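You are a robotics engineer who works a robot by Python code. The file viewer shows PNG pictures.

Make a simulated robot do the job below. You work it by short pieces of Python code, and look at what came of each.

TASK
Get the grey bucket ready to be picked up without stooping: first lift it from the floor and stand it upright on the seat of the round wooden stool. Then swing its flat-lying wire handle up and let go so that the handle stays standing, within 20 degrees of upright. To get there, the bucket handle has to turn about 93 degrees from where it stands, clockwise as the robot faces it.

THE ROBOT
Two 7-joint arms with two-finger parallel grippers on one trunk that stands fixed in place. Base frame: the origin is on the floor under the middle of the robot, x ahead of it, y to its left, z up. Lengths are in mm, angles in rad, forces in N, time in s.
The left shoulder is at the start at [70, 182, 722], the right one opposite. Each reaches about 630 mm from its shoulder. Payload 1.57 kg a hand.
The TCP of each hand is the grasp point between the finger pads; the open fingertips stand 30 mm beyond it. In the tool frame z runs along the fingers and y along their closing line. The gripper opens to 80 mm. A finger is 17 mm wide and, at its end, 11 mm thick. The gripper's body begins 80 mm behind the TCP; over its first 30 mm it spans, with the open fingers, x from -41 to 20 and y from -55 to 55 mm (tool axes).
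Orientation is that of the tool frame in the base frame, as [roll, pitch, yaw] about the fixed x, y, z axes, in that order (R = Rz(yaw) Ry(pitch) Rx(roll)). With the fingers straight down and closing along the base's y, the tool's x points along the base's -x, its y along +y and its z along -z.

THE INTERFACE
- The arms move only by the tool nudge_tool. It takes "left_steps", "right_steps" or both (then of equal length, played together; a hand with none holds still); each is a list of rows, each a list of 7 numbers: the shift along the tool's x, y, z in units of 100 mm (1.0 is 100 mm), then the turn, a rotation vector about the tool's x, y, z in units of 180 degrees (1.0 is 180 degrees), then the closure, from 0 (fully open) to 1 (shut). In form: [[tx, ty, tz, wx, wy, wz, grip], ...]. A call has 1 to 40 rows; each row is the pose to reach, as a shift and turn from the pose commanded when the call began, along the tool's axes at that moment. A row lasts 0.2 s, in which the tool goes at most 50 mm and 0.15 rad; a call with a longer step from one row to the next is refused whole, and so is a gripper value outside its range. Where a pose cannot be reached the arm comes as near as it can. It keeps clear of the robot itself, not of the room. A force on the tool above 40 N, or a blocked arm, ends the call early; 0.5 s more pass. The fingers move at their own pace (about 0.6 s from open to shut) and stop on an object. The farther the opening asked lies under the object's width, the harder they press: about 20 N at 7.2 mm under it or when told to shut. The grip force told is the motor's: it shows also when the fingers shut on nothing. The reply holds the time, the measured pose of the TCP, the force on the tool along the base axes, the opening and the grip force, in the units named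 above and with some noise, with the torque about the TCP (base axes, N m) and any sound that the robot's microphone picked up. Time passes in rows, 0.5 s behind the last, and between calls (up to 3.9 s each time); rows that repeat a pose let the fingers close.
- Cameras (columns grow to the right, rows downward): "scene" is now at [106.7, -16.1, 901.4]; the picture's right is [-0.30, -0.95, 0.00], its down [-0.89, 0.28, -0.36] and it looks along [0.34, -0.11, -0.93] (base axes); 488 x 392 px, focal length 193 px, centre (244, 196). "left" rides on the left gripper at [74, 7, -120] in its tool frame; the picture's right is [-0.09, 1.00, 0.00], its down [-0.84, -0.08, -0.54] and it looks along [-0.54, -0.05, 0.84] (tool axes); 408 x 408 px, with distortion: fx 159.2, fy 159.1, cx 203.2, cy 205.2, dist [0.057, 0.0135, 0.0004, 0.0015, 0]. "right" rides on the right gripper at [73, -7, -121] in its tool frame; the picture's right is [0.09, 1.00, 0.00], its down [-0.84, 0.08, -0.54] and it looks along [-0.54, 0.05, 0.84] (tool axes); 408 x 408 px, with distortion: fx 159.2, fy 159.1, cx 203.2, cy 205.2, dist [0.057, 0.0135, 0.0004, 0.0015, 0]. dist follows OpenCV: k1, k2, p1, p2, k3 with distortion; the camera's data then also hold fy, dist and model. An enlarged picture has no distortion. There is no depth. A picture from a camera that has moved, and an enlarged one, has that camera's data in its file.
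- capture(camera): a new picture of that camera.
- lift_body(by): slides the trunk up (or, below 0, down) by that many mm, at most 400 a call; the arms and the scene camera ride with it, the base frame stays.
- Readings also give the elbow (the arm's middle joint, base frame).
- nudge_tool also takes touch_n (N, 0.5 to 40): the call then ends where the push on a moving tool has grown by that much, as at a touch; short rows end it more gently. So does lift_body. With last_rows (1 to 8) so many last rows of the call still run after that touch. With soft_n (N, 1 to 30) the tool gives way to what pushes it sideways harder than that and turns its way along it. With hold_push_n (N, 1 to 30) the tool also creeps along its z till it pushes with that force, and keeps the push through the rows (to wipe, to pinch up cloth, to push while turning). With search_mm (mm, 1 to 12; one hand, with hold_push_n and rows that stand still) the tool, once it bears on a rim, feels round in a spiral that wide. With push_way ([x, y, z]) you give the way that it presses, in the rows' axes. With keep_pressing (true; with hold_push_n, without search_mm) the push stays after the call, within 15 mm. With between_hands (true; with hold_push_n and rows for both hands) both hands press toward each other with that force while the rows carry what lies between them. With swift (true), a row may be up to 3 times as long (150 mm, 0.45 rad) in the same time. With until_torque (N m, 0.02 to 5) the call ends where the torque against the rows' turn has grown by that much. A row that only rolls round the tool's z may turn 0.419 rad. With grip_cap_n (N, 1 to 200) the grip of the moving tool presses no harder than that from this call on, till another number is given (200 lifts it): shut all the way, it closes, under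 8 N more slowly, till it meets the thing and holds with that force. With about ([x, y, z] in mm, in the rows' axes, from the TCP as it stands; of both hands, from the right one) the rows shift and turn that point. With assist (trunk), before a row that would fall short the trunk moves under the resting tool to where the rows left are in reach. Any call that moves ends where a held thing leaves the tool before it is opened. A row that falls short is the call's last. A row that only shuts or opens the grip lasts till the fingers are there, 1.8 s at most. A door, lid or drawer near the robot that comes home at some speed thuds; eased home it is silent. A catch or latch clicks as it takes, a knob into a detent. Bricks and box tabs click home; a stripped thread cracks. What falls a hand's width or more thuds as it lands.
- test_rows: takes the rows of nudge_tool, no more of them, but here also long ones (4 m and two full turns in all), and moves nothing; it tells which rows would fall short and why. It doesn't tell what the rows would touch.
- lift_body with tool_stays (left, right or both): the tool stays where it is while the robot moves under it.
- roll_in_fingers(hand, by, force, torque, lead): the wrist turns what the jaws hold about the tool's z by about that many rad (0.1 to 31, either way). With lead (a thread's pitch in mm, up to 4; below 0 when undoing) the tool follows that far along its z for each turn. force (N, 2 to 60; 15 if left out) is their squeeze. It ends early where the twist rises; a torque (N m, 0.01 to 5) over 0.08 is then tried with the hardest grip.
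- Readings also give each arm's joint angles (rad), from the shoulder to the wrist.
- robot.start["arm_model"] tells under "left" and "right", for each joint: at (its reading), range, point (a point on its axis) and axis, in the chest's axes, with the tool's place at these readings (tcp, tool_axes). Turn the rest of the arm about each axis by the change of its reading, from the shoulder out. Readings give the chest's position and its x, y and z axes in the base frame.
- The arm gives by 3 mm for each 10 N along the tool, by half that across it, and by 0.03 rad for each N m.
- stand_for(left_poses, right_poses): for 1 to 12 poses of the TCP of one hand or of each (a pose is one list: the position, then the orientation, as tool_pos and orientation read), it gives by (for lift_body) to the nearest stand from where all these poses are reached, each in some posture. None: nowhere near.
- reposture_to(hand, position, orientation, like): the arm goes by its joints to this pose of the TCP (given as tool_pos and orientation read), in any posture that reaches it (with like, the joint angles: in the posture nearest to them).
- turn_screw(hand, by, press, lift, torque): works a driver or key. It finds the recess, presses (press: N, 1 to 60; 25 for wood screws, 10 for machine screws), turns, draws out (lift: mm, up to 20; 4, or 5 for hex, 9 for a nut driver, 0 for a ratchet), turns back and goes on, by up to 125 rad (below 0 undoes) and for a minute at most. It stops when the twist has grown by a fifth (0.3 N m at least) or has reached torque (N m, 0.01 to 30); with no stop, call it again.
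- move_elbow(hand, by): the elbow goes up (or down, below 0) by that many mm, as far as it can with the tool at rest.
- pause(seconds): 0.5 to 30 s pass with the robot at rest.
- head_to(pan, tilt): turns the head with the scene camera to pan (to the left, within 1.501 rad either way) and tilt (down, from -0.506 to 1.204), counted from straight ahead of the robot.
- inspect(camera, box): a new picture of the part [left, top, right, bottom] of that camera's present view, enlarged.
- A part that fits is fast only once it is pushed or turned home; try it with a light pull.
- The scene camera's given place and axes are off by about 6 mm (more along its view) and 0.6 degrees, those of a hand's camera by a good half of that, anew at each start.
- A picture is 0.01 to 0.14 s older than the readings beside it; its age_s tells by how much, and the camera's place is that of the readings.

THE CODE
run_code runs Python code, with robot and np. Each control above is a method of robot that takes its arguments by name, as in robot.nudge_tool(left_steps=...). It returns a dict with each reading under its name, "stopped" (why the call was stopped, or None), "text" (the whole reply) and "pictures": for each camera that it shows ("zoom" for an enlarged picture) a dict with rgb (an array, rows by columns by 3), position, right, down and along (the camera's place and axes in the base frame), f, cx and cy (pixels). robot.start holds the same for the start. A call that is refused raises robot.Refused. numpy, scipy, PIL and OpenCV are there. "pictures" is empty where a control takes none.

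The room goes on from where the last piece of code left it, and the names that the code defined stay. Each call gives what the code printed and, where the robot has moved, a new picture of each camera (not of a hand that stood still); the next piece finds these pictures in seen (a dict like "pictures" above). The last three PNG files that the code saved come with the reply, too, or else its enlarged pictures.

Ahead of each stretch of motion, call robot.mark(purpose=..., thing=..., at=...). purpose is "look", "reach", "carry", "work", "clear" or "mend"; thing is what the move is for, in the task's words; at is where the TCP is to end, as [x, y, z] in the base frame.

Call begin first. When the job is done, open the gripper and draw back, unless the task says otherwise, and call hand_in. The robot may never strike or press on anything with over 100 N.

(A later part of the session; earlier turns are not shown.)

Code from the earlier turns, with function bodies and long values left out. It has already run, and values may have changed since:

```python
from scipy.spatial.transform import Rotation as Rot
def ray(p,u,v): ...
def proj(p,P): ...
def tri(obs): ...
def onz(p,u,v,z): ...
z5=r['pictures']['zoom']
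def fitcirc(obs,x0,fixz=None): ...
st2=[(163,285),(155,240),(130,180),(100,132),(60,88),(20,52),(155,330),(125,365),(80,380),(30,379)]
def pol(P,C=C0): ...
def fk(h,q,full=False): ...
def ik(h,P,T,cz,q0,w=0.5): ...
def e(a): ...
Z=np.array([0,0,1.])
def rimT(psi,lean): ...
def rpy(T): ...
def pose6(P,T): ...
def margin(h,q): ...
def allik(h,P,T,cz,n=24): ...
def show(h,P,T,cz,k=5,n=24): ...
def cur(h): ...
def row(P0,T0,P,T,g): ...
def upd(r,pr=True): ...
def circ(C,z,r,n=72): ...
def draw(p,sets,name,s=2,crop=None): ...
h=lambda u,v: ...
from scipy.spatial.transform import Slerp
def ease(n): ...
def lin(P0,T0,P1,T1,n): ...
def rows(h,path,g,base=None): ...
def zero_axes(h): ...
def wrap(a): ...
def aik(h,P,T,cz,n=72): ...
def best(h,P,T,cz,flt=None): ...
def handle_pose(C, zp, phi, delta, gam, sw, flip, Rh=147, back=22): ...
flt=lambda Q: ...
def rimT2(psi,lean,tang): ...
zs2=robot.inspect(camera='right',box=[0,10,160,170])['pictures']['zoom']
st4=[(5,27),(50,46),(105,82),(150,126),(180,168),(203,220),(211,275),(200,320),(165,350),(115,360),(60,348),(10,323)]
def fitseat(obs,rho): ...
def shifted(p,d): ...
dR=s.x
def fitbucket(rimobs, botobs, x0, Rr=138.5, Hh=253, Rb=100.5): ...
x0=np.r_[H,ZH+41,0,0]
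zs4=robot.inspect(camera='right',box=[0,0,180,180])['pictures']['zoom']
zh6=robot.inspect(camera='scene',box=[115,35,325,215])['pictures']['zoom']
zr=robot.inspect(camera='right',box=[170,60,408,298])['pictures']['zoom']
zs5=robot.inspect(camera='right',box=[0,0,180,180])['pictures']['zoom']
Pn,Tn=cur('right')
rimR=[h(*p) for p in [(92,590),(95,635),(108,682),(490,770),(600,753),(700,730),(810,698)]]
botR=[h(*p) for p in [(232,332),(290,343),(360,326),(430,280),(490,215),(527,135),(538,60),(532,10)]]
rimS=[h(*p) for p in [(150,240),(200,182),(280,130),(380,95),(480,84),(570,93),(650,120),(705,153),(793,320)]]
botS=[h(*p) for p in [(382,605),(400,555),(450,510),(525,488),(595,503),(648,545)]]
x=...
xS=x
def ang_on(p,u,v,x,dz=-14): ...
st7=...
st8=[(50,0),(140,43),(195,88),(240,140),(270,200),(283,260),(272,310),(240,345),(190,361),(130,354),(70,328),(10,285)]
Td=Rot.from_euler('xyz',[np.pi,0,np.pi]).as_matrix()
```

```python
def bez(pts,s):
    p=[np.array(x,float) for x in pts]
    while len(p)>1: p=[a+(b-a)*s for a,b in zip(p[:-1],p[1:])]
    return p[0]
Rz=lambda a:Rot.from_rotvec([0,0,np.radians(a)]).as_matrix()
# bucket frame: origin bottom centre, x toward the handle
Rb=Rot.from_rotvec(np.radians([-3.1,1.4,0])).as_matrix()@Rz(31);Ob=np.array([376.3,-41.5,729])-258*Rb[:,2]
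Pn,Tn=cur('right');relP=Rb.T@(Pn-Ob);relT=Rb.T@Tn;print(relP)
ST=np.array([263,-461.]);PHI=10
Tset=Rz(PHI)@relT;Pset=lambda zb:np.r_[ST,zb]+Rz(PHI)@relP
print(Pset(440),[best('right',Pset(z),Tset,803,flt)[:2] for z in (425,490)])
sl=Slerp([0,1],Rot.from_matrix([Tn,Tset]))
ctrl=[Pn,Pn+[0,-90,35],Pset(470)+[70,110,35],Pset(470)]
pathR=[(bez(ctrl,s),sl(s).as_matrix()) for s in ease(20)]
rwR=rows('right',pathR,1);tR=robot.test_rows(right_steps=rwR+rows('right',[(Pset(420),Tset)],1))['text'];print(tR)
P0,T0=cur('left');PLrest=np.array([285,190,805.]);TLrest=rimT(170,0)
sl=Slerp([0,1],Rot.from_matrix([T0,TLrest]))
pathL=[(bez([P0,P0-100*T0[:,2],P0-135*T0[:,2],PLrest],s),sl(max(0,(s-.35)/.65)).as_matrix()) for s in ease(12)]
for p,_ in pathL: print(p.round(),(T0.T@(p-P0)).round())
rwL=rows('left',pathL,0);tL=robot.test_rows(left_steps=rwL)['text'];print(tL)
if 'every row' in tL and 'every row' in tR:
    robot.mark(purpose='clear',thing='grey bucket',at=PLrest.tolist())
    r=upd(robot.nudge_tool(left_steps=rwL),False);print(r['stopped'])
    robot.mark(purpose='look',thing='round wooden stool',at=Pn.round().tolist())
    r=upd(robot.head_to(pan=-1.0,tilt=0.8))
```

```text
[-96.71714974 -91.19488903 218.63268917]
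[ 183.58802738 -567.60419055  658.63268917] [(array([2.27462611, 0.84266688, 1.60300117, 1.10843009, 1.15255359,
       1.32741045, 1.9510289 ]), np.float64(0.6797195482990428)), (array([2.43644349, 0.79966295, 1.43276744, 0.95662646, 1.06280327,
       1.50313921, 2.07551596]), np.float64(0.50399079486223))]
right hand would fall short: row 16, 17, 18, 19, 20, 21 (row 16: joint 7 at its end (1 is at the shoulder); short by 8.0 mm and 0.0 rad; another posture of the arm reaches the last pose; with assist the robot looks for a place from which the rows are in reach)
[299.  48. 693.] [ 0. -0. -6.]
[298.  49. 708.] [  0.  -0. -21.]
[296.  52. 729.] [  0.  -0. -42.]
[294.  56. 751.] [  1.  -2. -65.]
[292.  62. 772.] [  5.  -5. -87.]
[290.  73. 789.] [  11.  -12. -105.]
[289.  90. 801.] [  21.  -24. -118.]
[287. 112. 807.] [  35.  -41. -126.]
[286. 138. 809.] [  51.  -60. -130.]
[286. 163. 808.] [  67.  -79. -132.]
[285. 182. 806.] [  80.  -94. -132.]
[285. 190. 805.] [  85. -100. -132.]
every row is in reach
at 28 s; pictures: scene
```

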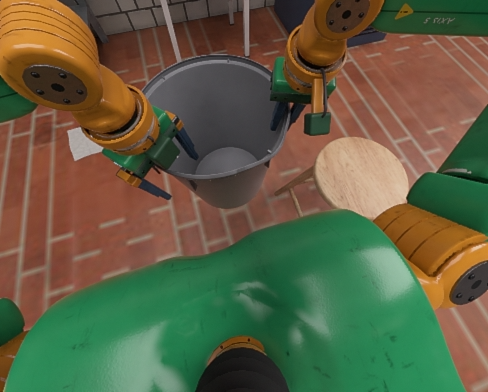

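```python
def carry_path(C,phi,n=20,zb=470):
    Ts=Rz(phi)@relT;Ps=np.r_[C,zb]+Rz(phi)@relP
    sl=Slerp([0,1],Rot.from_matrix([Tn,Ts]));ctrl=[Pn,Pn+[0,-90,35],Ps+[70,110,35],Ps]
    return [(bez(ctrl,s),sl(s).as_matrix()) for s in ease(n)]
for C in ([263,-461],[250,-448]):
  for phi in (10,5,0,-5,-10,-15,-20,-30):
    pa=carry_path(np.array(C,float),phi);Ps,Ts=pa[-1]
    b=best('right',Ps-[0,0,30],Ts,803,lambda Q:(Q[:,5]>0)&(Q[:,6]<0))
    t=robot.test_rows(right_steps=rows('right',pa+[(Ps-[0,0,45],Ts)],1))['text']
    print(C,phi,None if b[0] is None else (b[0].round(2),b[2].round()),t[:130])
```

```text
[263, -461] 10 None right hand would fall short: row 16, 17, 18, 19, 20, 21 (row 16: joint 7 at its end (1 is at the shoulder); short by 8.0 mm and 0.
[263, -461] 5 None right hand would fall short: row 18, 19, 20, 21 (row 18: joint 7 at its end (1 is at the shoulder); short by 10.0 mm and 0.0 rad; 
[263, -461] 0 (array([ 1.58,  2.06, -1.29,  1.34, -1.56,  1.6 , -2.96]), array([ -14., -385.,  809.])) every row is in reach
[263, -461] -5 (array([ 1.55,  2.13, -1.3 ,  1.46, -1.55,  1.57, -2.82]), array([ -27., -379.,  811.])) every row is in reach
[263, -461] -10 (array([ 1.63,  2.18, -1.32,  1.56, -1.6 ,  1.61, -2.69]), array([ -37., -374.,  802.])) every row is in reach
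[263, -461] -15 (array([ 1.7 ,  2.22, -1.33,  1.67, -1.64,  1.66, -2.56]), array([ -44., -369.,  794.])) every row is in reach
[263, -461] -20 (array([ 1.66,  2.27, -1.32,  1.76, -1.63,  1.64, -2.42]), array([ -54., -363.,  797.])) every row is in reach
[263, -461] -30 (array([ 1.79,  2.32, -1.34,  1.94, -1.71,  1.77, -2.15]), array([ -60., -357.,  779.])) every row is in reach
[250, -448] 10 None right hand would fall short: row 17, 18, 19, 20, 21 (row 17: joint 7 at its end (1 is at the shoulder); short by 14.0 mm and 0.017
[250, -448] 5 None right hand would fall short: row 19, 20, 21 (row 19: joint 7 at its end (1 is at the shoulder); short by 8.0 mm and 0.0 rad; anoth
[250, -448] 0 (array([ 1.64,  2.14, -1.31,  1.46, -1.57,  1.63, -2.92]), array([ -30., -377.,  801.])) every row is in reach
[250, -448] -5 (array([ 1.61,  2.21, -1.31,  1.57, -1.56,  1.6 , -2.8 ]), array([ -43., -370.,  804.])) every row is in reach
[250, -448] -10 (array([ 1.67,  2.25, -1.32,  1.67, -1.6 ,  1.65, -2.67]), array([ -51., -365.,  796.])) every row is in reach
[250, -448] -15 (array([ 1.73,  2.29, -1.33,  1.76, -1.64,  1.69, -2.54]), array([ -57., -360.,  787.])) every row is in reach
[250, -448] -20 (array([ 1.79,  2.33, -1.33,  1.85, -1.68,  1.75, -2.41]), array([ -62., -356.,  778.])) every row is in reach
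[250, -448] -30 (array([ 1.82,  2.39, -1.32,  2.03, -1.69,  1.8 , -2.15]), array([ -71., -347.,  772.])) every row is in reach
at 28 s; pictures: scene
```

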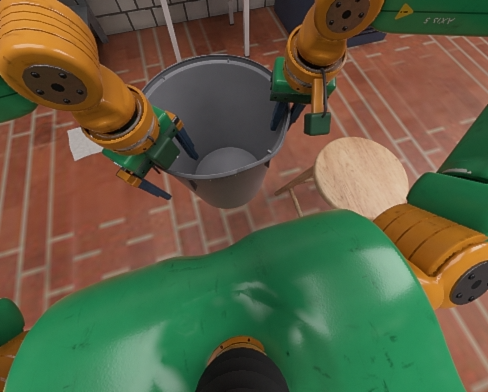

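```python
robot.mark(purpose='clear',thing='grey bucket',at=PLrest.tolist())
r=upd(robot.nudge_tool(left_steps=rwL),False);print(r['stopped'])
robot.mark(purpose='look',thing='round wooden stool',at=Pn.round().tolist())
r=upd(robot.head_to(pan=-1.1,tilt=0.8))
```

```text
None
t: 32.8
left_tool_pos: [286.4, 191.6, 807.3]
left_orientation: [-3.138, 0.001, 1.39]
left_force: [0.1, 0.4, 0.2]
left_wrist_torque: [-0.03, 0.01, 0.02]
left_grip_width: 79.9
left_grasp_force: 0.0
left_joint angles: [2.529, 0.85, -1.803, 1.749, 2.293, -1.943, -0.785]
left_elbow: [165.7, 331.8, 929.2]
right_tool_pos: [339.5, -171.0, 697.6]
right_orientation: [3.076, 0.225, 2.782]
right_force: [0.6, 0.7, 0.2]
right_wrist_torque: [-0.53, 0.22, 0.01]
right_grip_width: 13.8
right_grasp_force: 19.9
right_joint angles: [2.34, 0.904, -1.972, 2.142, -1.29, 1.442, -1.641]
right_elbow: [185.2, -341.8, 898.9]
trunk travel left (down, up): [-439.0, 501.0]
chest position: [1.4, -0.6, 802.3]
chest axes: [[1.0, 0.0, -0.0027], [0.0, 1.0, 0.0001], [0.0027, -0.0001, 1.0]]
head pan, tilt: [-1.1, 0.799]
at 33 s; pictures: scene, left
```

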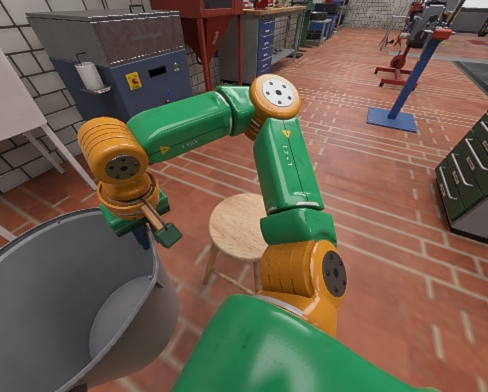

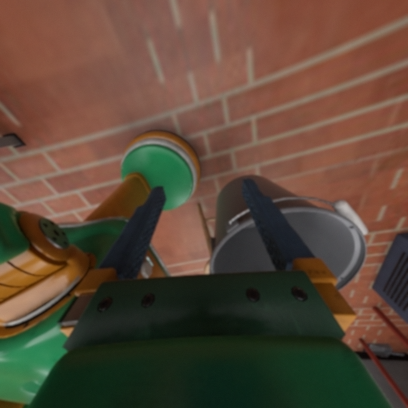

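```python
CS=np.array([257,-456.]);PHI=-1
Ts=Rz(PHI)@relT;Ps=np.r_[CS,468]+Rz(PHI)@relP
Pn,Tn=cur('right')
sl=Slerp([0,1],Rot.from_matrix([Tn,Ts]));ctrl=[Pn,Pn+[0,-130,32],Ps+[85,100,32],Ps]
pathR=[(bez(ctrl,s),sl(s).as_matrix()) for s in ease(22)]
for p,T in pathR[::3]:
    Rb_=T@relT.T;o=p-Rb_@relP;print(o.round(),round(np.hypot(o[0]-70,o[1]+182)))
rwR=rows('right',pathR,1);t=robot.test_rows(right_steps=rwR+rows('right',[(Ps-[0,0,45],Ts)],1))['text'];print(t)
if 'every row' in t:
    robot.mark(purpose='carry',thing='grey bucket',at=(Ps-[0,0,30]).round().tolist())
    r=upd(robot.nudge_tool(right_steps=rwR));print(Ps,rpy(Ts))
    zr2=robot.inspect(camera='right',box=[170,60,408,298])['pictures']['zoom']
    zc1=robot.inspect(camera='scene',box=[160,100,360,280])['pictures']['zoom']
```

```text
[370. -57. 472.] 325
[374. -90. 480.] 318
[ 372. -153.  489.] 304
[ 356. -234.  494.] 291
[ 326. -317.  491.] 290
[ 293. -390.  482.] 305
[ 267. -438.  472.] 323
[ 257. -456.  468.] 332
every row is in reach
t: 38.2
left_tool_pos: [285.7, 190.1, 806.9]
left_orientation: [-3.136, 0.0, 1.393]
left_force: [-0.2, 0.6, -0.2]
left_wrist_torque: [-0.03, 0.05, 0.0]
left_grip_width: 79.9
left_grasp_force: 0.0
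left_joint angles: [2.538, 0.846, -1.817, 1.738, 2.295, -1.941, -0.798]
left_elbow: [167.2, 332.2, 931.3]
right_tool_pos: [160.1, -545.6, 681.4]
right_orientation: [3.005, 0.217, 2.203]
right_force: [0.1, 0.5, -4.3]
right_wrist_torque: [-0.43, 0.52, 0.0]
right_grip_width: 13.8
right_grasp_force: 19.9
right_joint angles: [1.597, 2.066, -1.169, 1.363, -1.587, 1.738, -2.92]
right_elbow: [-13.9, -383.3, 809.2]
right joints allow a turn about the tool's z of: [5.934, 0.0]
trunk travel left (down, up): [-439.0, 501.0]
chest position: [0.8, -1.4, 801.1]
chest axes: [[1.0, 0.0, -0.0013], [0.0, 1.0, 0.0023], [0.0013, -0.0023, 1.0]]
head pan, tilt: [-1.1, 0.799]
[ 158.70601048 -545.4930526   686.63268917] [3.0152, 0.2284, 2.2098]
at 38 s; pictures: scene, right, 087_zoom.png, 088_zoom.png
```

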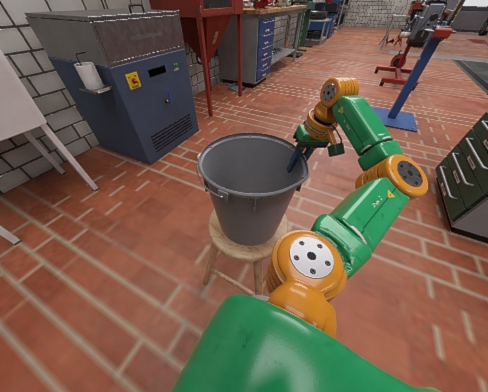

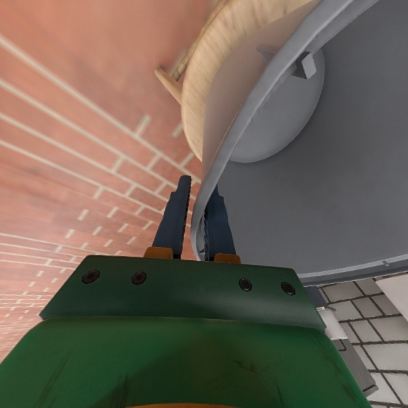

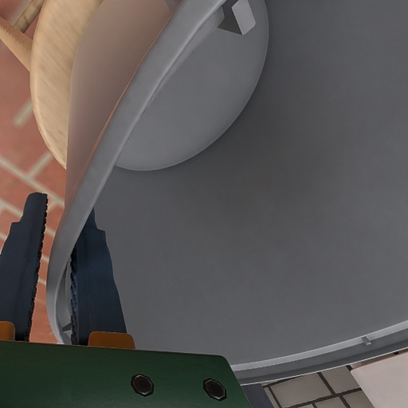

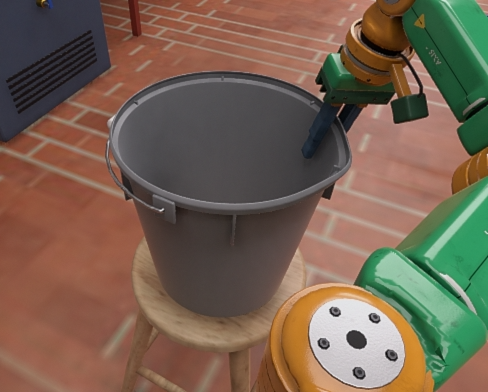

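```python
Pn,Tn=cur('right')
sl=Slerp([0,1],Rot.from_matrix([Tn,Ts]))
dz=np.r_[4,8,12,np.arange(14.5,46,2.5)]
pa=[(Pn-[0,0,d],sl(min(1,d/12)).as_matrix()) for d in dz]
r=upd(robot.nudge_tool(right_steps=rows('right',pa,1),touch_n=3.5))
zc2=robot.inspect(camera='scene',box=[160,100,360,280])['pictures']['zoom']
```

```text
t: 39.6
left_tool_pos: [285.7, 190.2, 806.9]
left_orientation: [-3.136, 0.0, 1.393]
left_force: [0.0, -0.3, -0.2]
left_wrist_torque: [0.02, 0.02, -0.01]
left_grip_width: 79.9
left_grasp_force: 0.0
left_joint angles: [2.538, 0.846, -1.817, 1.738, 2.295, -1.941, -0.798]
left_elbow: [167.2, 332.2, 931.3]
right_tool_pos: [159.0, -544.7, 672.3]
right_orientation: [3.008, 0.23, 2.214]
right_force: [-0.4, -0.1, -3.5]
right_wrist_torque: [-0.36, 0.5, -0.01]
right_grip_width: 13.8
right_grasp_force: 20.2
right_joint angles: [1.613, 2.091, -1.227, 1.398, -1.578, 1.688, -2.922]
right_elbow: [-20.4, -379.4, 804.5]
right joints allow a turn about the tool's z of: [5.934, 0.0]
trunk travel left (down, up): [-439.0, 501.0]
chest position: [0.8, -1.1, 801.0]
chest axes: [[1.0, 0.0, -0.0012], [0.0, 1.0, 0.002], [0.0012, -0.002, 1.0]]
head pan, tilt: [-1.1, 0.799]
stopped in row 4 (right hand): the force on the tool changed by as much as was asked; the commanded pose now lies on the row's line, as far along as the tool got
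at 40 s; pictures: scene, right, 091_zoom.png
```

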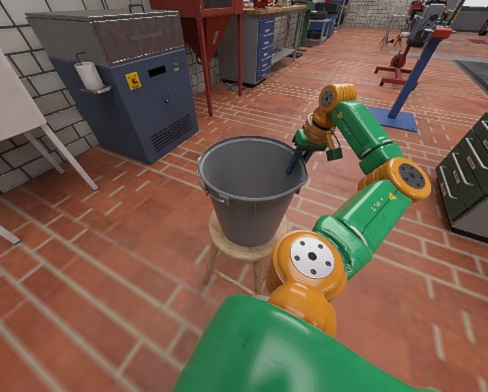

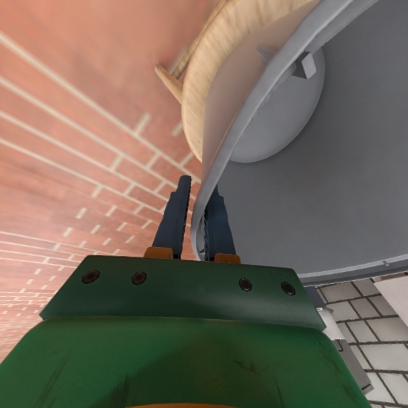

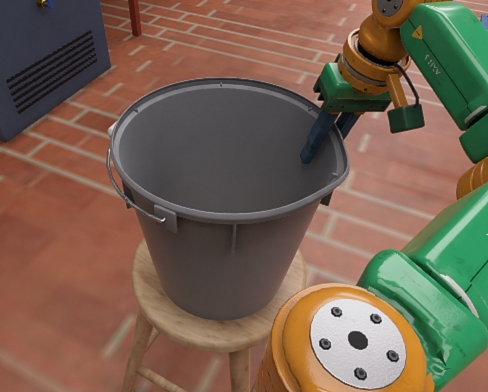

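```python
Pn,Tn=cur('right')
pa=[(Pn-[0,0,d],Tn) for d in (1,2,3)]
r=upd(robot.nudge_tool(right_steps=rows('right',pa,1)))
```

```text
t: 40.4
left_tool_pos: [285.5, 190.5, 807.5]
left_orientation: [-3.138, 0.002, 1.393]
left_force: [1.0, 0.3, -0.3]
left_wrist_torque: [-0.01, 0.01, 0.04]
left_grip_width: 79.9
left_grasp_force: 0.0
left_joint angles: [2.536, 0.845, -1.817, 1.74, 2.295, -1.941, -0.796]
left_elbow: [162.1, 334.0, 931.0]
right_tool_pos: [158.6, -544.7, 671.6]
right_orientation: [3.006, 0.234, 2.211]
right_force: [0.1, -0.8, 3.7]
right_wrist_torque: [-0.34, 0.42, 0.01]
right_grip_width: 13.8
right_grasp_force: 20.1
right_joint angles: [1.616, 2.098, -1.236, 1.405, -1.578, 1.679, -2.922]
right_elbow: [-24.9, -381.6, 802.7]
right joints allow a turn about the tool's z of: [5.934, 0.0]
trunk travel left (down, up): [-439.0, 501.0]
chest position: [0.2, -0.9, 800.9]
chest axes: [[1.0, -0.0001, -0.0005], [0.0001, 1.0, 0.0004], [0.0005, -0.0004, 1.0]]
head pan, tilt: [-1.1, 0.799]
at 40 s; pictures: scene
```

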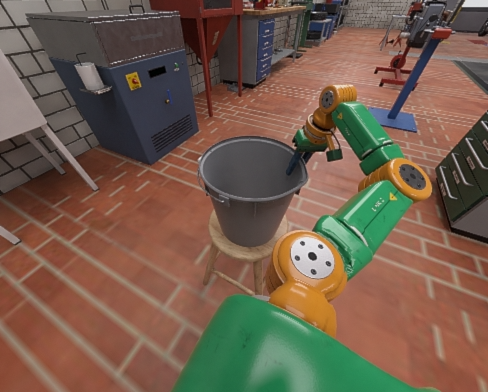

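```python
robot.mark(purpose='clear',thing='grey bucket',at=[160,-530,775])
r=upd(robot.nudge_tool(right_steps=[[0,0,0,0,0,0,g] for g in (0.77,0.64,0.45,0.25)]))
G5=robot.capture(camera='scene')['pictures']['scene']
zc3=robot.inspect(camera='scene',box=[175,120,335,270])['pictures']['zoom'];draw(zc3,[],'a.png')
zc4=robot.inspect(camera='scene',box=[180,145,250,215])['pictures']['zoom'];draw(zc4,[],'b.png')
zr3=robot.inspect(camera='right',box=[170,60,408,298])['pictures']['zoom'];draw(zr3,[],'c.png')
```

```text
t: 43.1
left_tool_pos: [285.7, 190.0, 807.6]
left_orientation: [-3.136, 0.002, 1.393]
left_force: [0.0, 0.2, 0.0]
left_mean force: [0.19, 0.08, 0.13]
left_wrist_torque: [0.02, 0.01, 0.01]
left_grip_width: 79.9
left_grasp_force: 0.1
left_joint angles: [2.536, 0.845, -1.817, 1.738, 2.295, -1.941, -0.798]
left_elbow: [162.1, 334.0, 931.0]
right_tool_pos: [158.2, -545.2, 672.0]
right_orientation: [3.001, 0.23, 2.21]
right_force: [-0.6, -0.6, 0.2]
right_mean force: [0.19, 0.09, -0.44]
right_wrist_torque: [0.02, -0.03, 0.03]
right_grip_width: 59.5
right_grasp_force: 0.0
right_joint angles: [1.613, 2.096, -1.229, 1.396, -1.573, 1.684, -2.927]
right_elbow: [-21.7, -380.9, 804.8]
right joints allow a turn about the tool's z of: [5.934, 0.0]
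trunk travel left (down, up): [-438.0, 502.0]
chest position: [-0.1, -0.1, 801.7]
chest axes: [[1.0, 0.0, -0.0008], [0.0, 1.0, 0.0013], [0.0008, -0.0013, 1.0]]
head pan, tilt: [-1.1, 0.799]
at 43 s; pictures: scene, right, a.png, b.png, c.png
```

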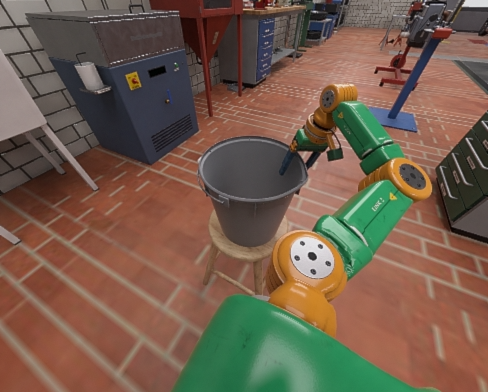

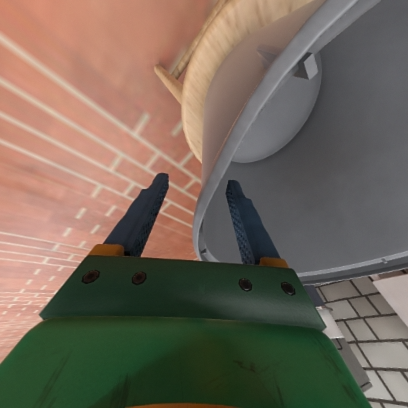

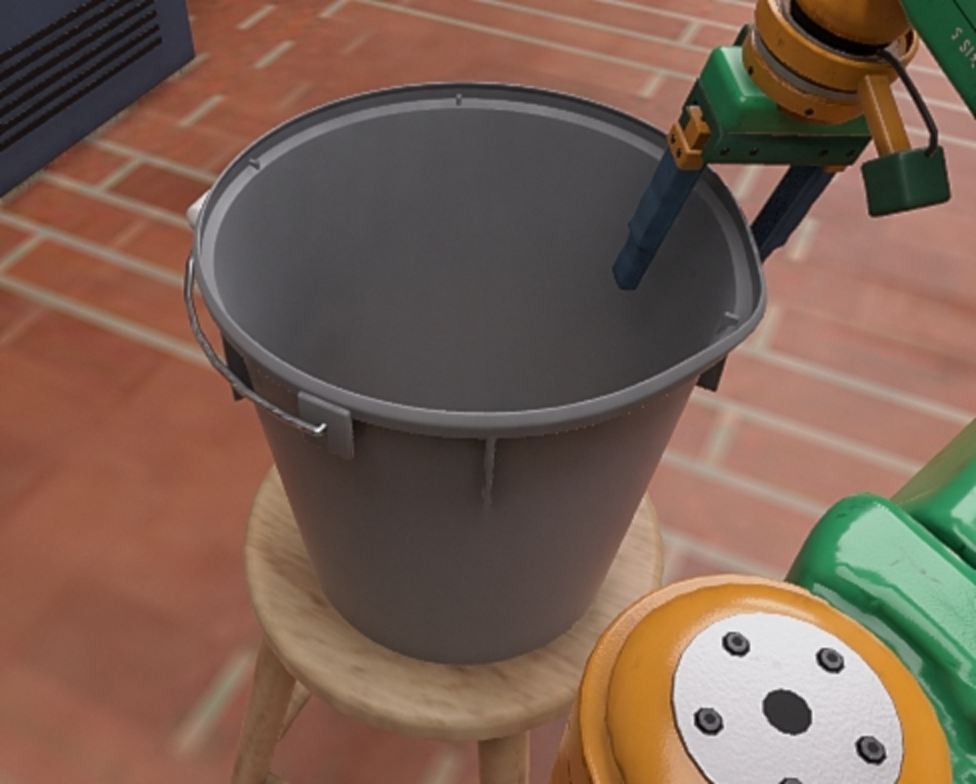

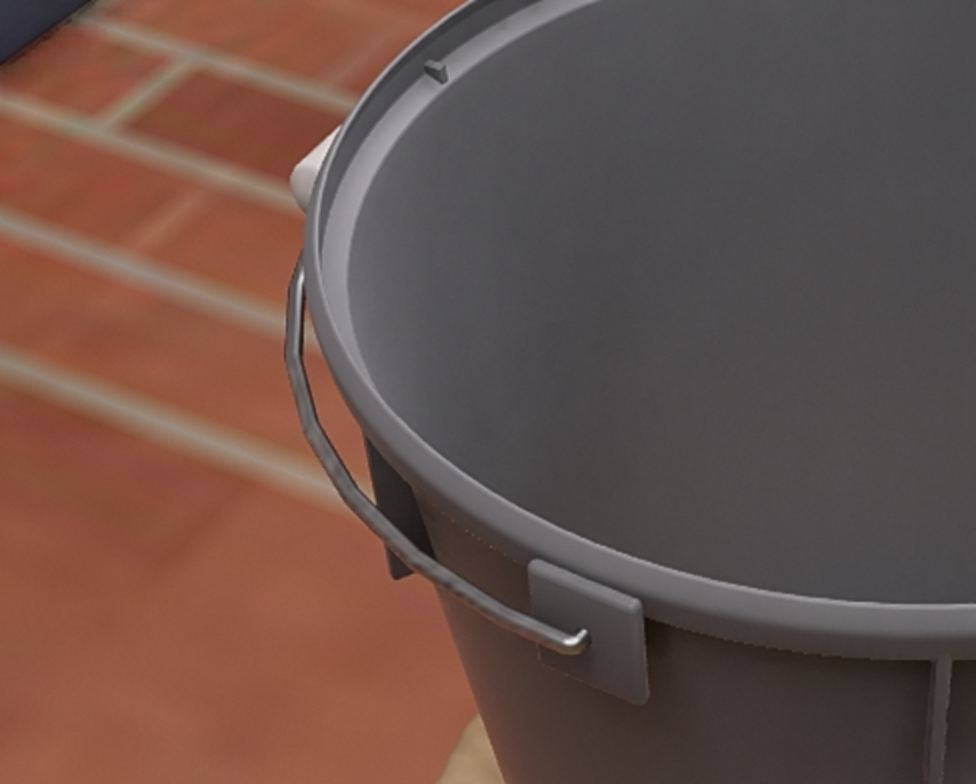

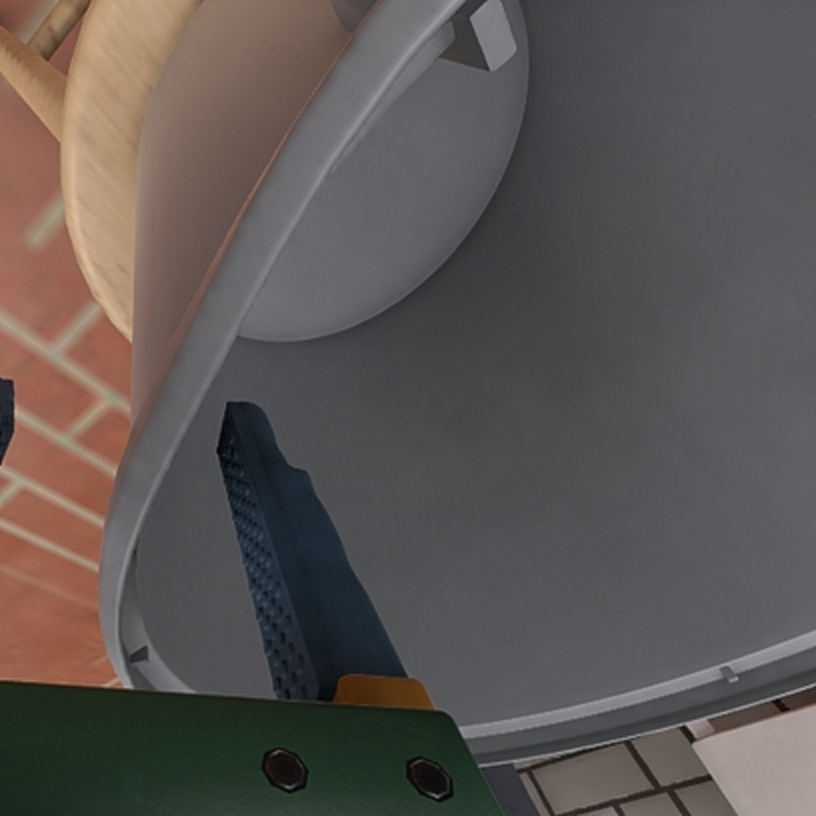

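```python
Pn,Tn=cur('right')
rimR=[h(*p) for p in [(98,585),(102,635),(118,683),(490,762),(600,744),(700,720),(810,688)]]
botR=[h(*p) for p in [(238,335),(290,342),(360,323),(425,278),(483,213),(518,135),(528,60),(522,10)]]
rimS=[h(*p) for p in [(191,250),(205,200),(260,140),(350,98),(460,81),(570,92),(665,132),(745,215)]]
x,er=fitbucket([(shifted(zr3,Tn@dR),rimR)],[(shifted(zr3,Tn@dR),botR)],np.r_[CS,710,0,0]);print(x[:3].round(1),np.degrees(x[3:]).round(2),er)
print(fitcirc([(zc3,rimS)],[257,-456,709,139],fixz=708))
xs=np.r_[257,-456,710,0,0]
print([ang_on(zc3,*h(*p),xs) for p in [(254,162),(459,99),(730,316)]],'pivot',ang_on(zc4,*h(574,648),xs,dz=-19),onz(zc4,*h(574,648),691))
print('ribs R',[ang_on(shifted(zr3,Tn@dR),*h(*p),x) for p in [(140,655),(729,673),(490,35)]])
for cz in (801,760,720):
  for de in (72,80):
    for flip in (1,-1):
      print(cz,de,flip)
      for sw in (-3,45,90):
        P,T=handle_pose(CS,691,-1,de,0,sw,flip,back=30)
        b=best('right',P,T,cz,lambda Q:(Q[:,1]<1.6)&(Q[:,5]>0));b2=best('right',P,T,cz,lambda Q:(Q[:,1]<1.6)&(Q[:,5]<0))
        print('   ',sw,T[:,0].round(2),*[None if k[0] is None else (k[0].round(2),round(float(k[1]),2),k[2].round()) for k in (b,b2)])
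```

```text
[ 253.6 -455.5  710.7] [-0.87 -0.5 ] 0.55
(array([ 260.5, -459.1,  707.3,  138.6]), np.float64(1.02), np.float64(1.87))
[(143.0, -4.5), (144.0, -60.8), (130.8, -178.3)] pivot (144.0, 87.8) [ 262.51777043 -312.09870867  691.        ]
ribs R [(136.0, -116.7), (151.1, -3.5), (124.2, 179.5)]
801 72 1
    -3 [ 0.94 -0.33 -0.05] None None
    45 [ 0.67 -0.32  0.67] (array([ 1.08, -0.05,  0.3 ,  1.37,  1.42,  1.62, -0.06]), 0.35, array([ 272., -177.,  716.])) (array([ 2.18, -0.32,  2.41,  1.37,  2.46, -1.12, -2.06]), 0.08, array([ 254., -127.,  908.]))
    90 [-0.01 -0.31  0.95] (array([ 1.07, -0.02,  0.25,  2.23,  1.64,  1.67, -0.16]), 0.28, array([ 272., -183.,  714.])) (array([ 1.11, -0.16,  0.34,  2.23, -1.57, -1.51,  2.98]), 0.03, array([ 274., -154.,  724.]))
801 72 -1
    -3 [-0.94  0.33  0.05] None None
    45 [-0.67  0.32 -0.67] (array([ 2.18, -0.32,  2.41,  1.37, -0.68,  1.12, -2.06]), 0.08, array([ 254., -127.,  908.])) (array([ 1.08, -0.05,  0.3 ,  1.37, -1.72, -1.62, -0.06]), 0.35, array([ 272., -177.,  716.]))
    90 [ 0.01  0.31 -0.95] (array([ 1.11, -0.16,  0.34,  2.23,  1.57,  1.51,  2.98]), 0.03, array([ 274., -154.,  724.])) (array([ 1.07, -0.02,  0.25,  2.23, -1.5 , -1.67, -0.16]), 0.28, array([ 272., -183.,  714.]))
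801 80 1
    -3 [ 0.98 -0.19 -0.05] (array([ 0.86,  0.01,  0.24,  0.87,  1.38,  1.57, -0.19]), 0.41, array([ 250., -189.,  675.])) (array([ 1.55, -0.2 ,  2.32,  0.87,  2.42, -1.31, -2.6 ]), 0.2, array([ 287., -154.,  780.]))
    45 [ 0.69 -0.19  0.7 ] (array([ 0.9 ,  0.01,  0.17,  1.58,  1.55,  1.59, -0.12]), 0.41, array([ 254., -188.,  682.])) (array([ 2.25, -0.34,  2.54,  1.58,  2.18, -1.05, -1.79]), 0.02, array([ 245., -121.,  918.]))
    90 [-0.   -0.17  0.98] (array([ 0.86,  0.16,  0.12,  2.32,  1.74,  1.76, -0.04]), 0.2, array([ 247., -219.,  677.])) None
801 80 -1
    -3 [-0.98  0.19  0.05] (array([ 1.55, -0.2 ,  2.32,  0.87, -0.72,  1.31, -2.6 ]), 0.2, array([ 287., -154.,  780.])) (array([ 0.86,  0.01,  0.24,  0.87, -1.76, -1.57, -0.19]), 0.41, array([ 250., -189.,  675.]))
    45 [-0.69  0.19 -0.7 ] (array([ 2.25, -0.34,  2.54,  1.58, -0.96,  1.05, -1.79]), 0.02, array([ 245., -121.,  918.])) (array([ 0.9 ,  0.01,  0.17,  1.58, -1.59, -1.59, -0.12]), 0.41, array([ 254., -188.,  682.]))
    90 [ 0.    0.17 -0.98] None (array([ 0.86,  0.16,  0.12,  2.32, -1.4 , -1.76, -0.04]), 0.2, array([ 247., -219.,  677.]))
760 72 1
    -3 [ 0.94 -0.33 -0.05] None None
    45 [ 0.67 -0.32  0.67] (array([ 1.22, -0.04,  0.29,  1.3 ,  1.4 ,  1.63, -0.13]), 0.36, array([ 282., -180.,  704.])) (array([ 2.26, -0.31,  2.39,  1.3 ,  2.47, -1.18, -2.19]), 0.1, array([ 244., -131.,  883.]))
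    90 [-0.01 -0.31  0.95] (array([ 1.27, -0.  ,  0.22,  2.1 ,  1.59,  1.68, -0.23]), 0.33, array([ 285., -186.,  715.])) (array([ 1.28, -0.07,  0.27,  2.1 , -1.59, -1.6 ,  2.92]), 0.09, array([ 285., -172.,  719.]))
760 72 -1
    -3 [-0.94  0.33  0.05] None None
    45 [-0.67  0.32 -0.67] (array([ 2.26, -0.31,  2.39,  1.3 , -0.68,  1.18, -2.19]), 0.1, array([ 244., -131.,  883.])) (array([ 1.22, -0.04,  0.29,  1.3 , -1.74, -1.63, -0.13]), 0.36, array([ 282., -180.,  704.]))
    90 [ 0.01  0.31 -0.95] (array([ 1.28, -0.07,  0.27,  2.1 ,  1.56,  1.6 ,  2.92]), 0.09, array([ 285., -172.,  719.])) (array([ 1.27, -0.  ,  0.22,  2.1 , -1.55, -1.68, -0.23]), 0.33, array([ 285., -186.,  715.]))
760 80 1
    -3 [ 0.98 -0.19 -0.05] (array([ 0.89,  0.04,  0.16,  1.  ,  1.45,  1.6 , -0.37]), 0.41, array([ 253., -193.,  639.])) (array([ 0.88,  0.12,  0.  ,  1.  , -1.54, -1.68,  2.77]), 0.23, array([ 252., -207.,  639.]))
    45 [ 0.69 -0.19  0.7 ] (array([ 1.04,  0.02,  0.16,  1.54,  1.53,  1.59, -0.22]), 0.42, array([ 269., -190.,  668.])) (array([ 1.03,  0.08,  0.09,  1.54, -1.55, -1.65,  2.92]), 0.08, array([ 268., -201.,  667.]))
    90 [-0.   -0.17  0.98] (array([ 1.08,  0.09,  0.14,  2.21,  1.68,  1.69, -0.16]), 0.3, array([ 272., -206.,  678.])) (array([ 1.13, -0.13,  0.27,  2.21, -1.56, -1.45,  2.96]), 0.04, array([ 276., -160.,  686.]))
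760 80 -1
    -3 [-0.98  0.19  0.05] (array([0.88, 0.12, 0.  , 1.  , 1.6 , 1.68, 2.77]), 0.23, array([ 252., -207.,  639.])) (array([ 0.89,  0.04,  0.16,  1.  , -1.69, -1.6 , -0.37]), 0.41, array([ 253., -193.,  639.]))
    45 [-0.69  0.19 -0.7 ] (array([1.03, 0.08, 0.09, 1.54, 1.59, 1.65, 2.92]), 0.08, array([ 268., -201.,  667.])) (array([ 1.04,  0.02,  0.16,  1.54, -1.61, -1.59, -0.22]), 0.42, array([ 269., -190.,  668.]))
    90 [ 0.    0.17 -0.98] (array([ 1.13, -0.13,  0.27,  2.21,  1.58,  1.45,  2.96]), 0.04, array([ 276., -160.,  686.])) (array([ 1.08,  0.09,  0.14,  2.21, -1.46, -1.69, -0.16]), 0.3, array([ 272., -206.,  678.]))
720 72 1
    -3 [ 0.94 -0.33 -0.05] (array([ 1.26, -0.03,  0.62,  0.54,  0.94,  1.62, -0.18]), 0.37, array([ 284., -188.,  671.])) (array([ 1.67, -0.05,  2.44,  0.54,  2.31, -1.6 , -2.88]), 0.12, array([ 289., -186.,  725.]))
    45 [ 0.67 -0.32  0.67] (array([ 1.37, -0.02,  0.28,  1.19,  1.38,  1.64, -0.18]), 0.36, array([ 288., -184.,  698.])) (array([ 2.32, -0.28,  2.37,  1.19,  2.47, -1.25, -2.33]), 0.12, array([ 237., -137.,  855.]))
    90 [-0.01 -0.31  0.95] (array([ 1.46, -0.06,  0.26,  1.94,  1.51,  1.61, -0.25]), 0.34, array([ 289., -175.,  718.])) (array([ 1.45,  0.01,  0.2 ,  1.94, -1.58, -1.69,  2.89]), 0.11, array([ 289., -189.,  715.]))
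720 72 -1
    -3 [-0.94  0.33  0.05] (array([ 1.67, -0.05,  2.44,  0.54, -0.84,  1.6 , -2.88]), 0.12, array([ 289., -186.,  725.])) (array([ 1.26, -0.03,  0.62,  0.54, -2.2 , -1.62, -0.18]), 0.37, array([ 284., -188.,  671.]))
    45 [-0.67  0.32 -0.67] (array([ 2.32, -0.28,  2.37,  1.19, -0.67,  1.25, -2.33]), 0.12, array([ 237., -137.,  855.])) (array([ 1.37, -0.02,  0.28,  1.19, -1.77, -1.64, -0.18]), 0.36, array([ 288., -184.,  698.]))
    90 [ 0.01  0.31 -0.95] (array([1.45, 0.01, 0.2 , 1.94, 1.56, 1.69, 2.89]), 0.11, array([ 289., -189.,  715.])) (array([ 1.46, -0.06,  0.26,  1.94, -1.63, -1.61, -0.25]), 0.34, array([ 289., -175.,  718.]))
720 80 1
    -3 [ 0.98 -0.19 -0.05] (array([ 0.96,  0.03,  0.16,  1.08,  1.43,  1.58, -0.51]), 0.42, array([ 261., -193.,  612.])) (array([ 0.95,  0.08,  0.08,  1.08, -1.63, -1.63,  2.63]), 0.37, array([ 260., -201.,  612.]))
    45 [ 0.69 -0.19  0.7 ] (array([ 1.19,  0.03,  0.15,  1.46,  1.52,  1.6 , -0.29]), 0.41, array([ 281., -192.,  659.])) (array([ 1.18,  0.08,  0.08,  1.46, -1.56, -1.66,  2.85]), 0.15, array([ 280., -202.,  658.]))
    90 [-0.   -0.17  0.98] (array([ 1.29,  0.03,  0.16,  2.08,  1.62,  1.61, -0.23]), 0.39, array([ 286., -193.,  680.])) (array([ 1.3 , -0.04,  0.21,  2.08, -1.56, -1.54,  2.91]), 0.09, array([ 286., -178.,  683.]))
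720 80 -1
    -3 [-0.98  0.19  0.05] (array([0.95, 0.08, 0.08, 1.08, 1.51, 1.63, 2.63]), 0.37, array([ 260., -201.,  612.])) (array([ 0.96,  0.03,  0.16,  1.08, -1.71, -1.58, -0.51]), 0.42, array([ 261., -193.,  612.]))
    45 [-0.69  0.19 -0.7 ] (array([1.18, 0.08, 0.08, 1.46, 1.58, 1.66, 2.85]), 0.15, array([ 280., -202.,  658.])) (array([ 1.19,  0.03,  0.15,  1.46, -1.62, -1.6 , -0.29]), 0.41, array([ 281., -192.,  659.]))
    90 [ 0.    0.17 -0.98] (array([ 1.3 , -0.04,  0.21,  2.08,  1.58,  1.54,  2.91]), 0.09, array([ 286., -178.,  683.])) (array([ 1.29,  0.03,  0.16,  2.08, -1.52, -1.61, -0.23]), 0.39, array([ 286., -193.,  680.]))
at 43 s; pictures: none, as the robot has not moved
```

```python
CS=np.array([256,-456.]);PHI=-1.5;ZP=691;RH=147
def hpose(sw,gam,delta,wt=20,off=(0,0,0),flip=1,RH_=None):
    # fingertips' centre on the grip's axis at w=wt; off in tool axes
    u=e(PHI);w=e(PHI+90);ax=np.cross(u,Z)
    z=-e(PHI+delta);y=Z*flip;T=np.stack([np.cross(y,z),y,z],1)
    T=Rot.from_rotvec(ax*np.radians(gam)).as_matrix()@T
    R=Rot.from_rotvec(ax*np.radians(sw)).as_matrix()
    return np.r_[CS,ZP]+R@((RH_ or RH)*u+wt*w-30*T[:,2]+T@np.array(off,float)),R@T
fA=lambda Q:(Q[:,1]<1.6)&(Q[:,5]>0)&(Q[:,2]<-1.2)
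fB=lambda Q:(Q[:,1]<1.6)&(Q[:,5]<0)&(Q[:,6]<-1.5)&(Q[:,4]<0)&(np.abs(Q[:,2])<1.2)
for nm,f in (('elbow up',fA),('elbow down',fB)):
  for cz in (801,740):
    for de in (75,80,85,90):
      for gam in (0,20,35):
        bs=[best('right',*hpose(sw,gam,de),cz,f) for sw in (-3,30,60,90)]
        if min(b[1] for b in bs)>0: print(nm,cz,de,gam,[round(float(b[1]),2) for b in bs],bs[0][0].round(2),bs[0][2].round(),bs[3][0].round(2),bs[3][2].round())
```

```text
elbow down 801 75 20 [0.19, 0.1, 0.04, 0.02] [ 1.16 -0.2   1.    0.66 -2.45 -1.49 -2.81] [ 274. -157.  724.] [ 0.95  0.18  0.04  2.38 -1.41 -1.93 -2.98] [ 258. -222.  695.]
elbow down 801 75 35 [0.24, 0.21, 0.2, 0.04] [ 1.02 -0.15  0.56  0.84 -1.98 -1.54 -2.76] [ 265. -161.  703.] [ 0.93  0.1   0.08  2.47 -1.37 -1.84 -2.77] [ 257. -206.  688.]
elbow down 801 80 20 [0.1, 0.07, 0.07, 0.11] [ 1.02 -0.31  0.9   0.95 -2.38 -1.32 -2.9 ] [ 260. -133.  702.] [ 0.85  0.15  0.02  2.4  -1.43 -1.83 -2.89] [ 246. -216.  675.]
elbow down 801 80 35 [0.19, 0.22, 0.27, 0.06] [ 0.9  -0.21  0.55  1.03 -2.01 -1.42 -2.81] [ 251. -147.  682.] [ 0.82  0.08  0.07  2.46 -1.42 -1.74 -2.66] [ 245. -200.  669.]
elbow down 801 85 20 [0.02, 0.07, 0.12, 0.11] [ 0.89 -0.36  0.79  1.15 -2.29 -1.2  -2.98] [ 244. -120.  682.] [ 0.74  0.06  0.06  2.4  -1.49 -1.66 -2.79] [ 234. -196.  656.]
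elbow down 801 85 35 [0.14, 0.24, 0.33, 0.09] [ 0.8  -0.26  0.54  1.19 -2.02 -1.31 -2.84] [ 237. -137.  666.] [ 0.73  0.06  0.06  2.43 -1.47 -1.65 -2.54] [ 232. -196.  653.]
elbow down 801 90 35 [0.12, 0.27, 0.41, 0.13] [ 0.68 -0.25  0.45  1.32 -1.95 -1.24 -2.88] [ 220. -138.  647.] [ 0.64  0.05  0.05  2.39 -1.52 -1.58 -2.42] [ 219. -195.  640.]
elbow down 740 75 35 [0.11, 0.12, 0.1, 0.09] [ 1.23 -0.29  0.89  0.96 -2.33 -1.39 -2.87] [ 276. -136.  681.] [ 1.26  0.11  0.05  2.27 -1.42 -1.85 -2.91] [ 283. -207.  694.]
elbow down 740 80 35 [0.06, 0.1, 0.14, 0.18] [ 1.1  -0.35  0.79  1.15 -2.26 -1.28 -2.94] [ 265. -123.  658.] [ 1.16  0.16  0.    2.29 -1.42 -1.83 -2.82] [ 276. -217.  674.]
elbow down 740 85 35 [0.0, 0.11, 0.19, 0.22] [ 0.97 -0.37  0.69  1.31 -2.18 -1.18 -3.  ] [ 252. -116.  637.] [ 1.06  0.07  0.04  2.29 -1.48 -1.66 -2.74] [ 271. -198.  653.]
at 43 s; pictures: none, as the robot has not moved
```

```python
fA=lambda Q:(Q[:,1]<1.8)&(Q[:,5]>0)&(Q[:,2]<-0.6)&(Q[:,4]<0.5)
for cz in (801,900,720):
  print('cz',cz)
  for sw,gams in ((-3,(20,30,40,50,60,70,80)),(45,(50,60,70,80,90,100,110)),(90,(70,80,90,100,110,120,130))):
    print(' sw',sw,gams)
    for de in (30,40,50,60,70,80):
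        print('   ',de,[round(float(best('right',*hpose(sw,g-sw,de,flip=1),cz,fA)[1]),2) for g in gams])
```

```text
cz 801
 sw -3 (20, 30, 40, 50, 60, 70, 80)
    30 [-1.0, -1.0, -1.0, -1.0, -1.0, -1.0, 0.26]
    40 [-1.0, -1.0, -1.0, -1.0, -1.0, 0.2, 0.25]
    50 [-1.0, -1.0, -1.0, -1.0, 0.19, 0.19, 0.21]
    60 [-1.0, -1.0, -1.0, 0.15, 0.13, 0.17, 0.17]
    70 [-1.0, 0.12, 0.11, 0.09, 0.11, 0.12, 0.11]
    80 [0.04, 0.05, 0.06, 0.07, 0.07, 0.06, 0.06]
 sw 45 (50, 60, 70, 80, 90, 100, 110)
    30 [-1.0, -1.0, -1.0, 0.06, 0.1, 0.16, 0.15]
    40 [-1.0, -1.0, 0.02, 0.08, 0.12, 0.12, 0.13]
    50 [-1.0, 0.01, 0.04, 0.07, 0.09, 0.1, 0.1]
    60 [-1.0, -1.0, 0.01, 0.05, 0.04, 0.05, 0.07]
    70 [-1.0, -1.0, -1.0, 0.01, -1.0, 0.02, -1.0]
    80 [-1.0, -1.0, -1.0, -1.0, -1.0, -1.0, -1.0]
 sw 90 (70, 80, 90, 100, 110, 120, 130)
    30 [-1.0, -1.0, -1.0, -1.0, -1.0, -1.0, -1.0]
    40 [-1.0, -1.0, -1.0, -1.0, -1.0, -1.0, -1.0]
    50 [-1.0, -1.0, -1.0, -1.0, -1.0, -1.0, -1.0]
    60 [-1.0, -1.0, -1.0, -1.0, -1.0, -1.0, -1.0]
    70 [-1.0, -1.0, -1.0, -1.0, -1.0, -1.0, -1.0]
    80 [-1.0, -1.0, -1.0, -1.0, -1.0, -1.0, -1.0]
cz 900
 sw -3 (20, 30, 40, 50, 60, 70, 80)
    30 [-1.0, -1.0, -1.0, -1.0, -1.0, -1.0, 0.41]
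    40 [-1.0, -1.0, -1.0, -1.0, -1.0, 0.35, 0.37]
    50 [-1.0, -1.0, -1.0, -1.0, -1.0, 0.32, 0.32]
    60 [-1.0, -1.0, -1.0, -1.0, 0.28, 0.28, 0.29]
    70 [-1.0, -1.0, -1.0, 0.22, 0.24, 0.23, 0.24]
    80 [-1.0, -1.0, 0.23, 0.21, 0.2, 0.19, 0.19]
 sw 45 (50, 60, 70, 80, 90, 100, 110)
    30 [-1.0, -1.0, 0.13, 0.18, 0.21, 0.22, 0.24]
    40 [-1.0, 0.09, 0.14, 0.18, 0.17, 0.18, 0.19]
    50 [0.06, 0.1, 0.13, 0.15, 0.15, 0.15, 0.13]
    60 [0.05, 0.05, 0.09, 0.09, 0.08, 0.11, 0.07]
    70 [0.0, 0.03, 0.04, 0.03, 0.05, 0.03, 0.01]
    80 [-1.0, -1.0, -1.0, -1.0, -1.0, -1.0, -1.0]
 sw 90 (70, 80, 90, 100, 110, 120, 130)
    30 [-1.0, -1.0, -1.0, -1.0, -1.0, -1.0, -1.0]
    40 [-1.0, -1.0, -1.0, -1.0, -1.0, -1.0, -1.0]
    50 [-1.0, -1.0, -1.0, -1.0, -1.0, -1.0, -1.0]
    60 [-1.0, -1.0, -1.0, -1.0, -1.0, -1.0, -1.0]
    70 [-1.0, -1.0, -1.0, -1.0, -1.0, -1.0, -1.0]
    80 [-1.0, -1.0, -1.0, -1.0, -1.0, -1.0, -1.0]
cz 720
 sw -3 (20, 30, 40, 50, 60, 70, 80)
    30 [-1.0, -1.0, -1.0, -1.0, -1.0, -1.0, -1.0]
    40 [-1.0, -1.0, -1.0, -1.0, -1.0, -1.0, 0.16]
    50 [-1.0, -1.0, -1.0, -1.0, -1.0, 0.13, 0.16]
    60 [-1.0, -1.0, -1.0, -1.0, 0.09, 0.09, 0.13]
    70 [0.03, 0.02, 0.03, 0.05, 0.05, 0.07, 0.09]
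    80 [-1.0, -1.0, -1.0, 0.01, 0.03, 0.03, 0.02]
 sw 45 (50, 60, 70, 80, 90, 100, 110)
    30 [-1.0, -1.0, -1.0, -1.0, -1.0, 0.1, 0.12]
    40 [-1.0, -1.0, -1.0, -1.0, 0.07, 0.11, 0.11]
    50 [-1.0, -1.0, -1.0, 0.03, 0.06, 0.09, 0.1]
    60 [-1.0, -1.0, -1.0, 0.02, 0.04, 0.04, 0.07]
    70 [-1.0, -1.0, -1.0, -1.0, 0.02, -1.0, 0.02]
    80 [-1.0, -1.0, -1.0, -1.0, -1.0, -1.0, -1.0]
 sw 90 (70, 80, 90, 100, 110, 120, 130)
    30 [-1.0, -1.0, -1.0, -1.0, -1.0, -1.0, -1.0]
    40 [-1.0, -1.0, -1.0, -1.0, -1.0, -1.0, -1.0]
    50 [-1.0, -1.0, -1.0, -1.0, -1.0, -1.0, -1.0]
    60 [-1.0, -1.0, -1.0, -1.0, -1.0, -1.0, -1.0]
    70 [-1.0, -1.0, -1.0, -1.0, -1.0, -1.0, -1.0]
    80 [-1.0, -1.0, -1.0, -1.0, -1.0, -1.0, -1.0]
at 43 s; pictures: none, as the robot has not moved
```

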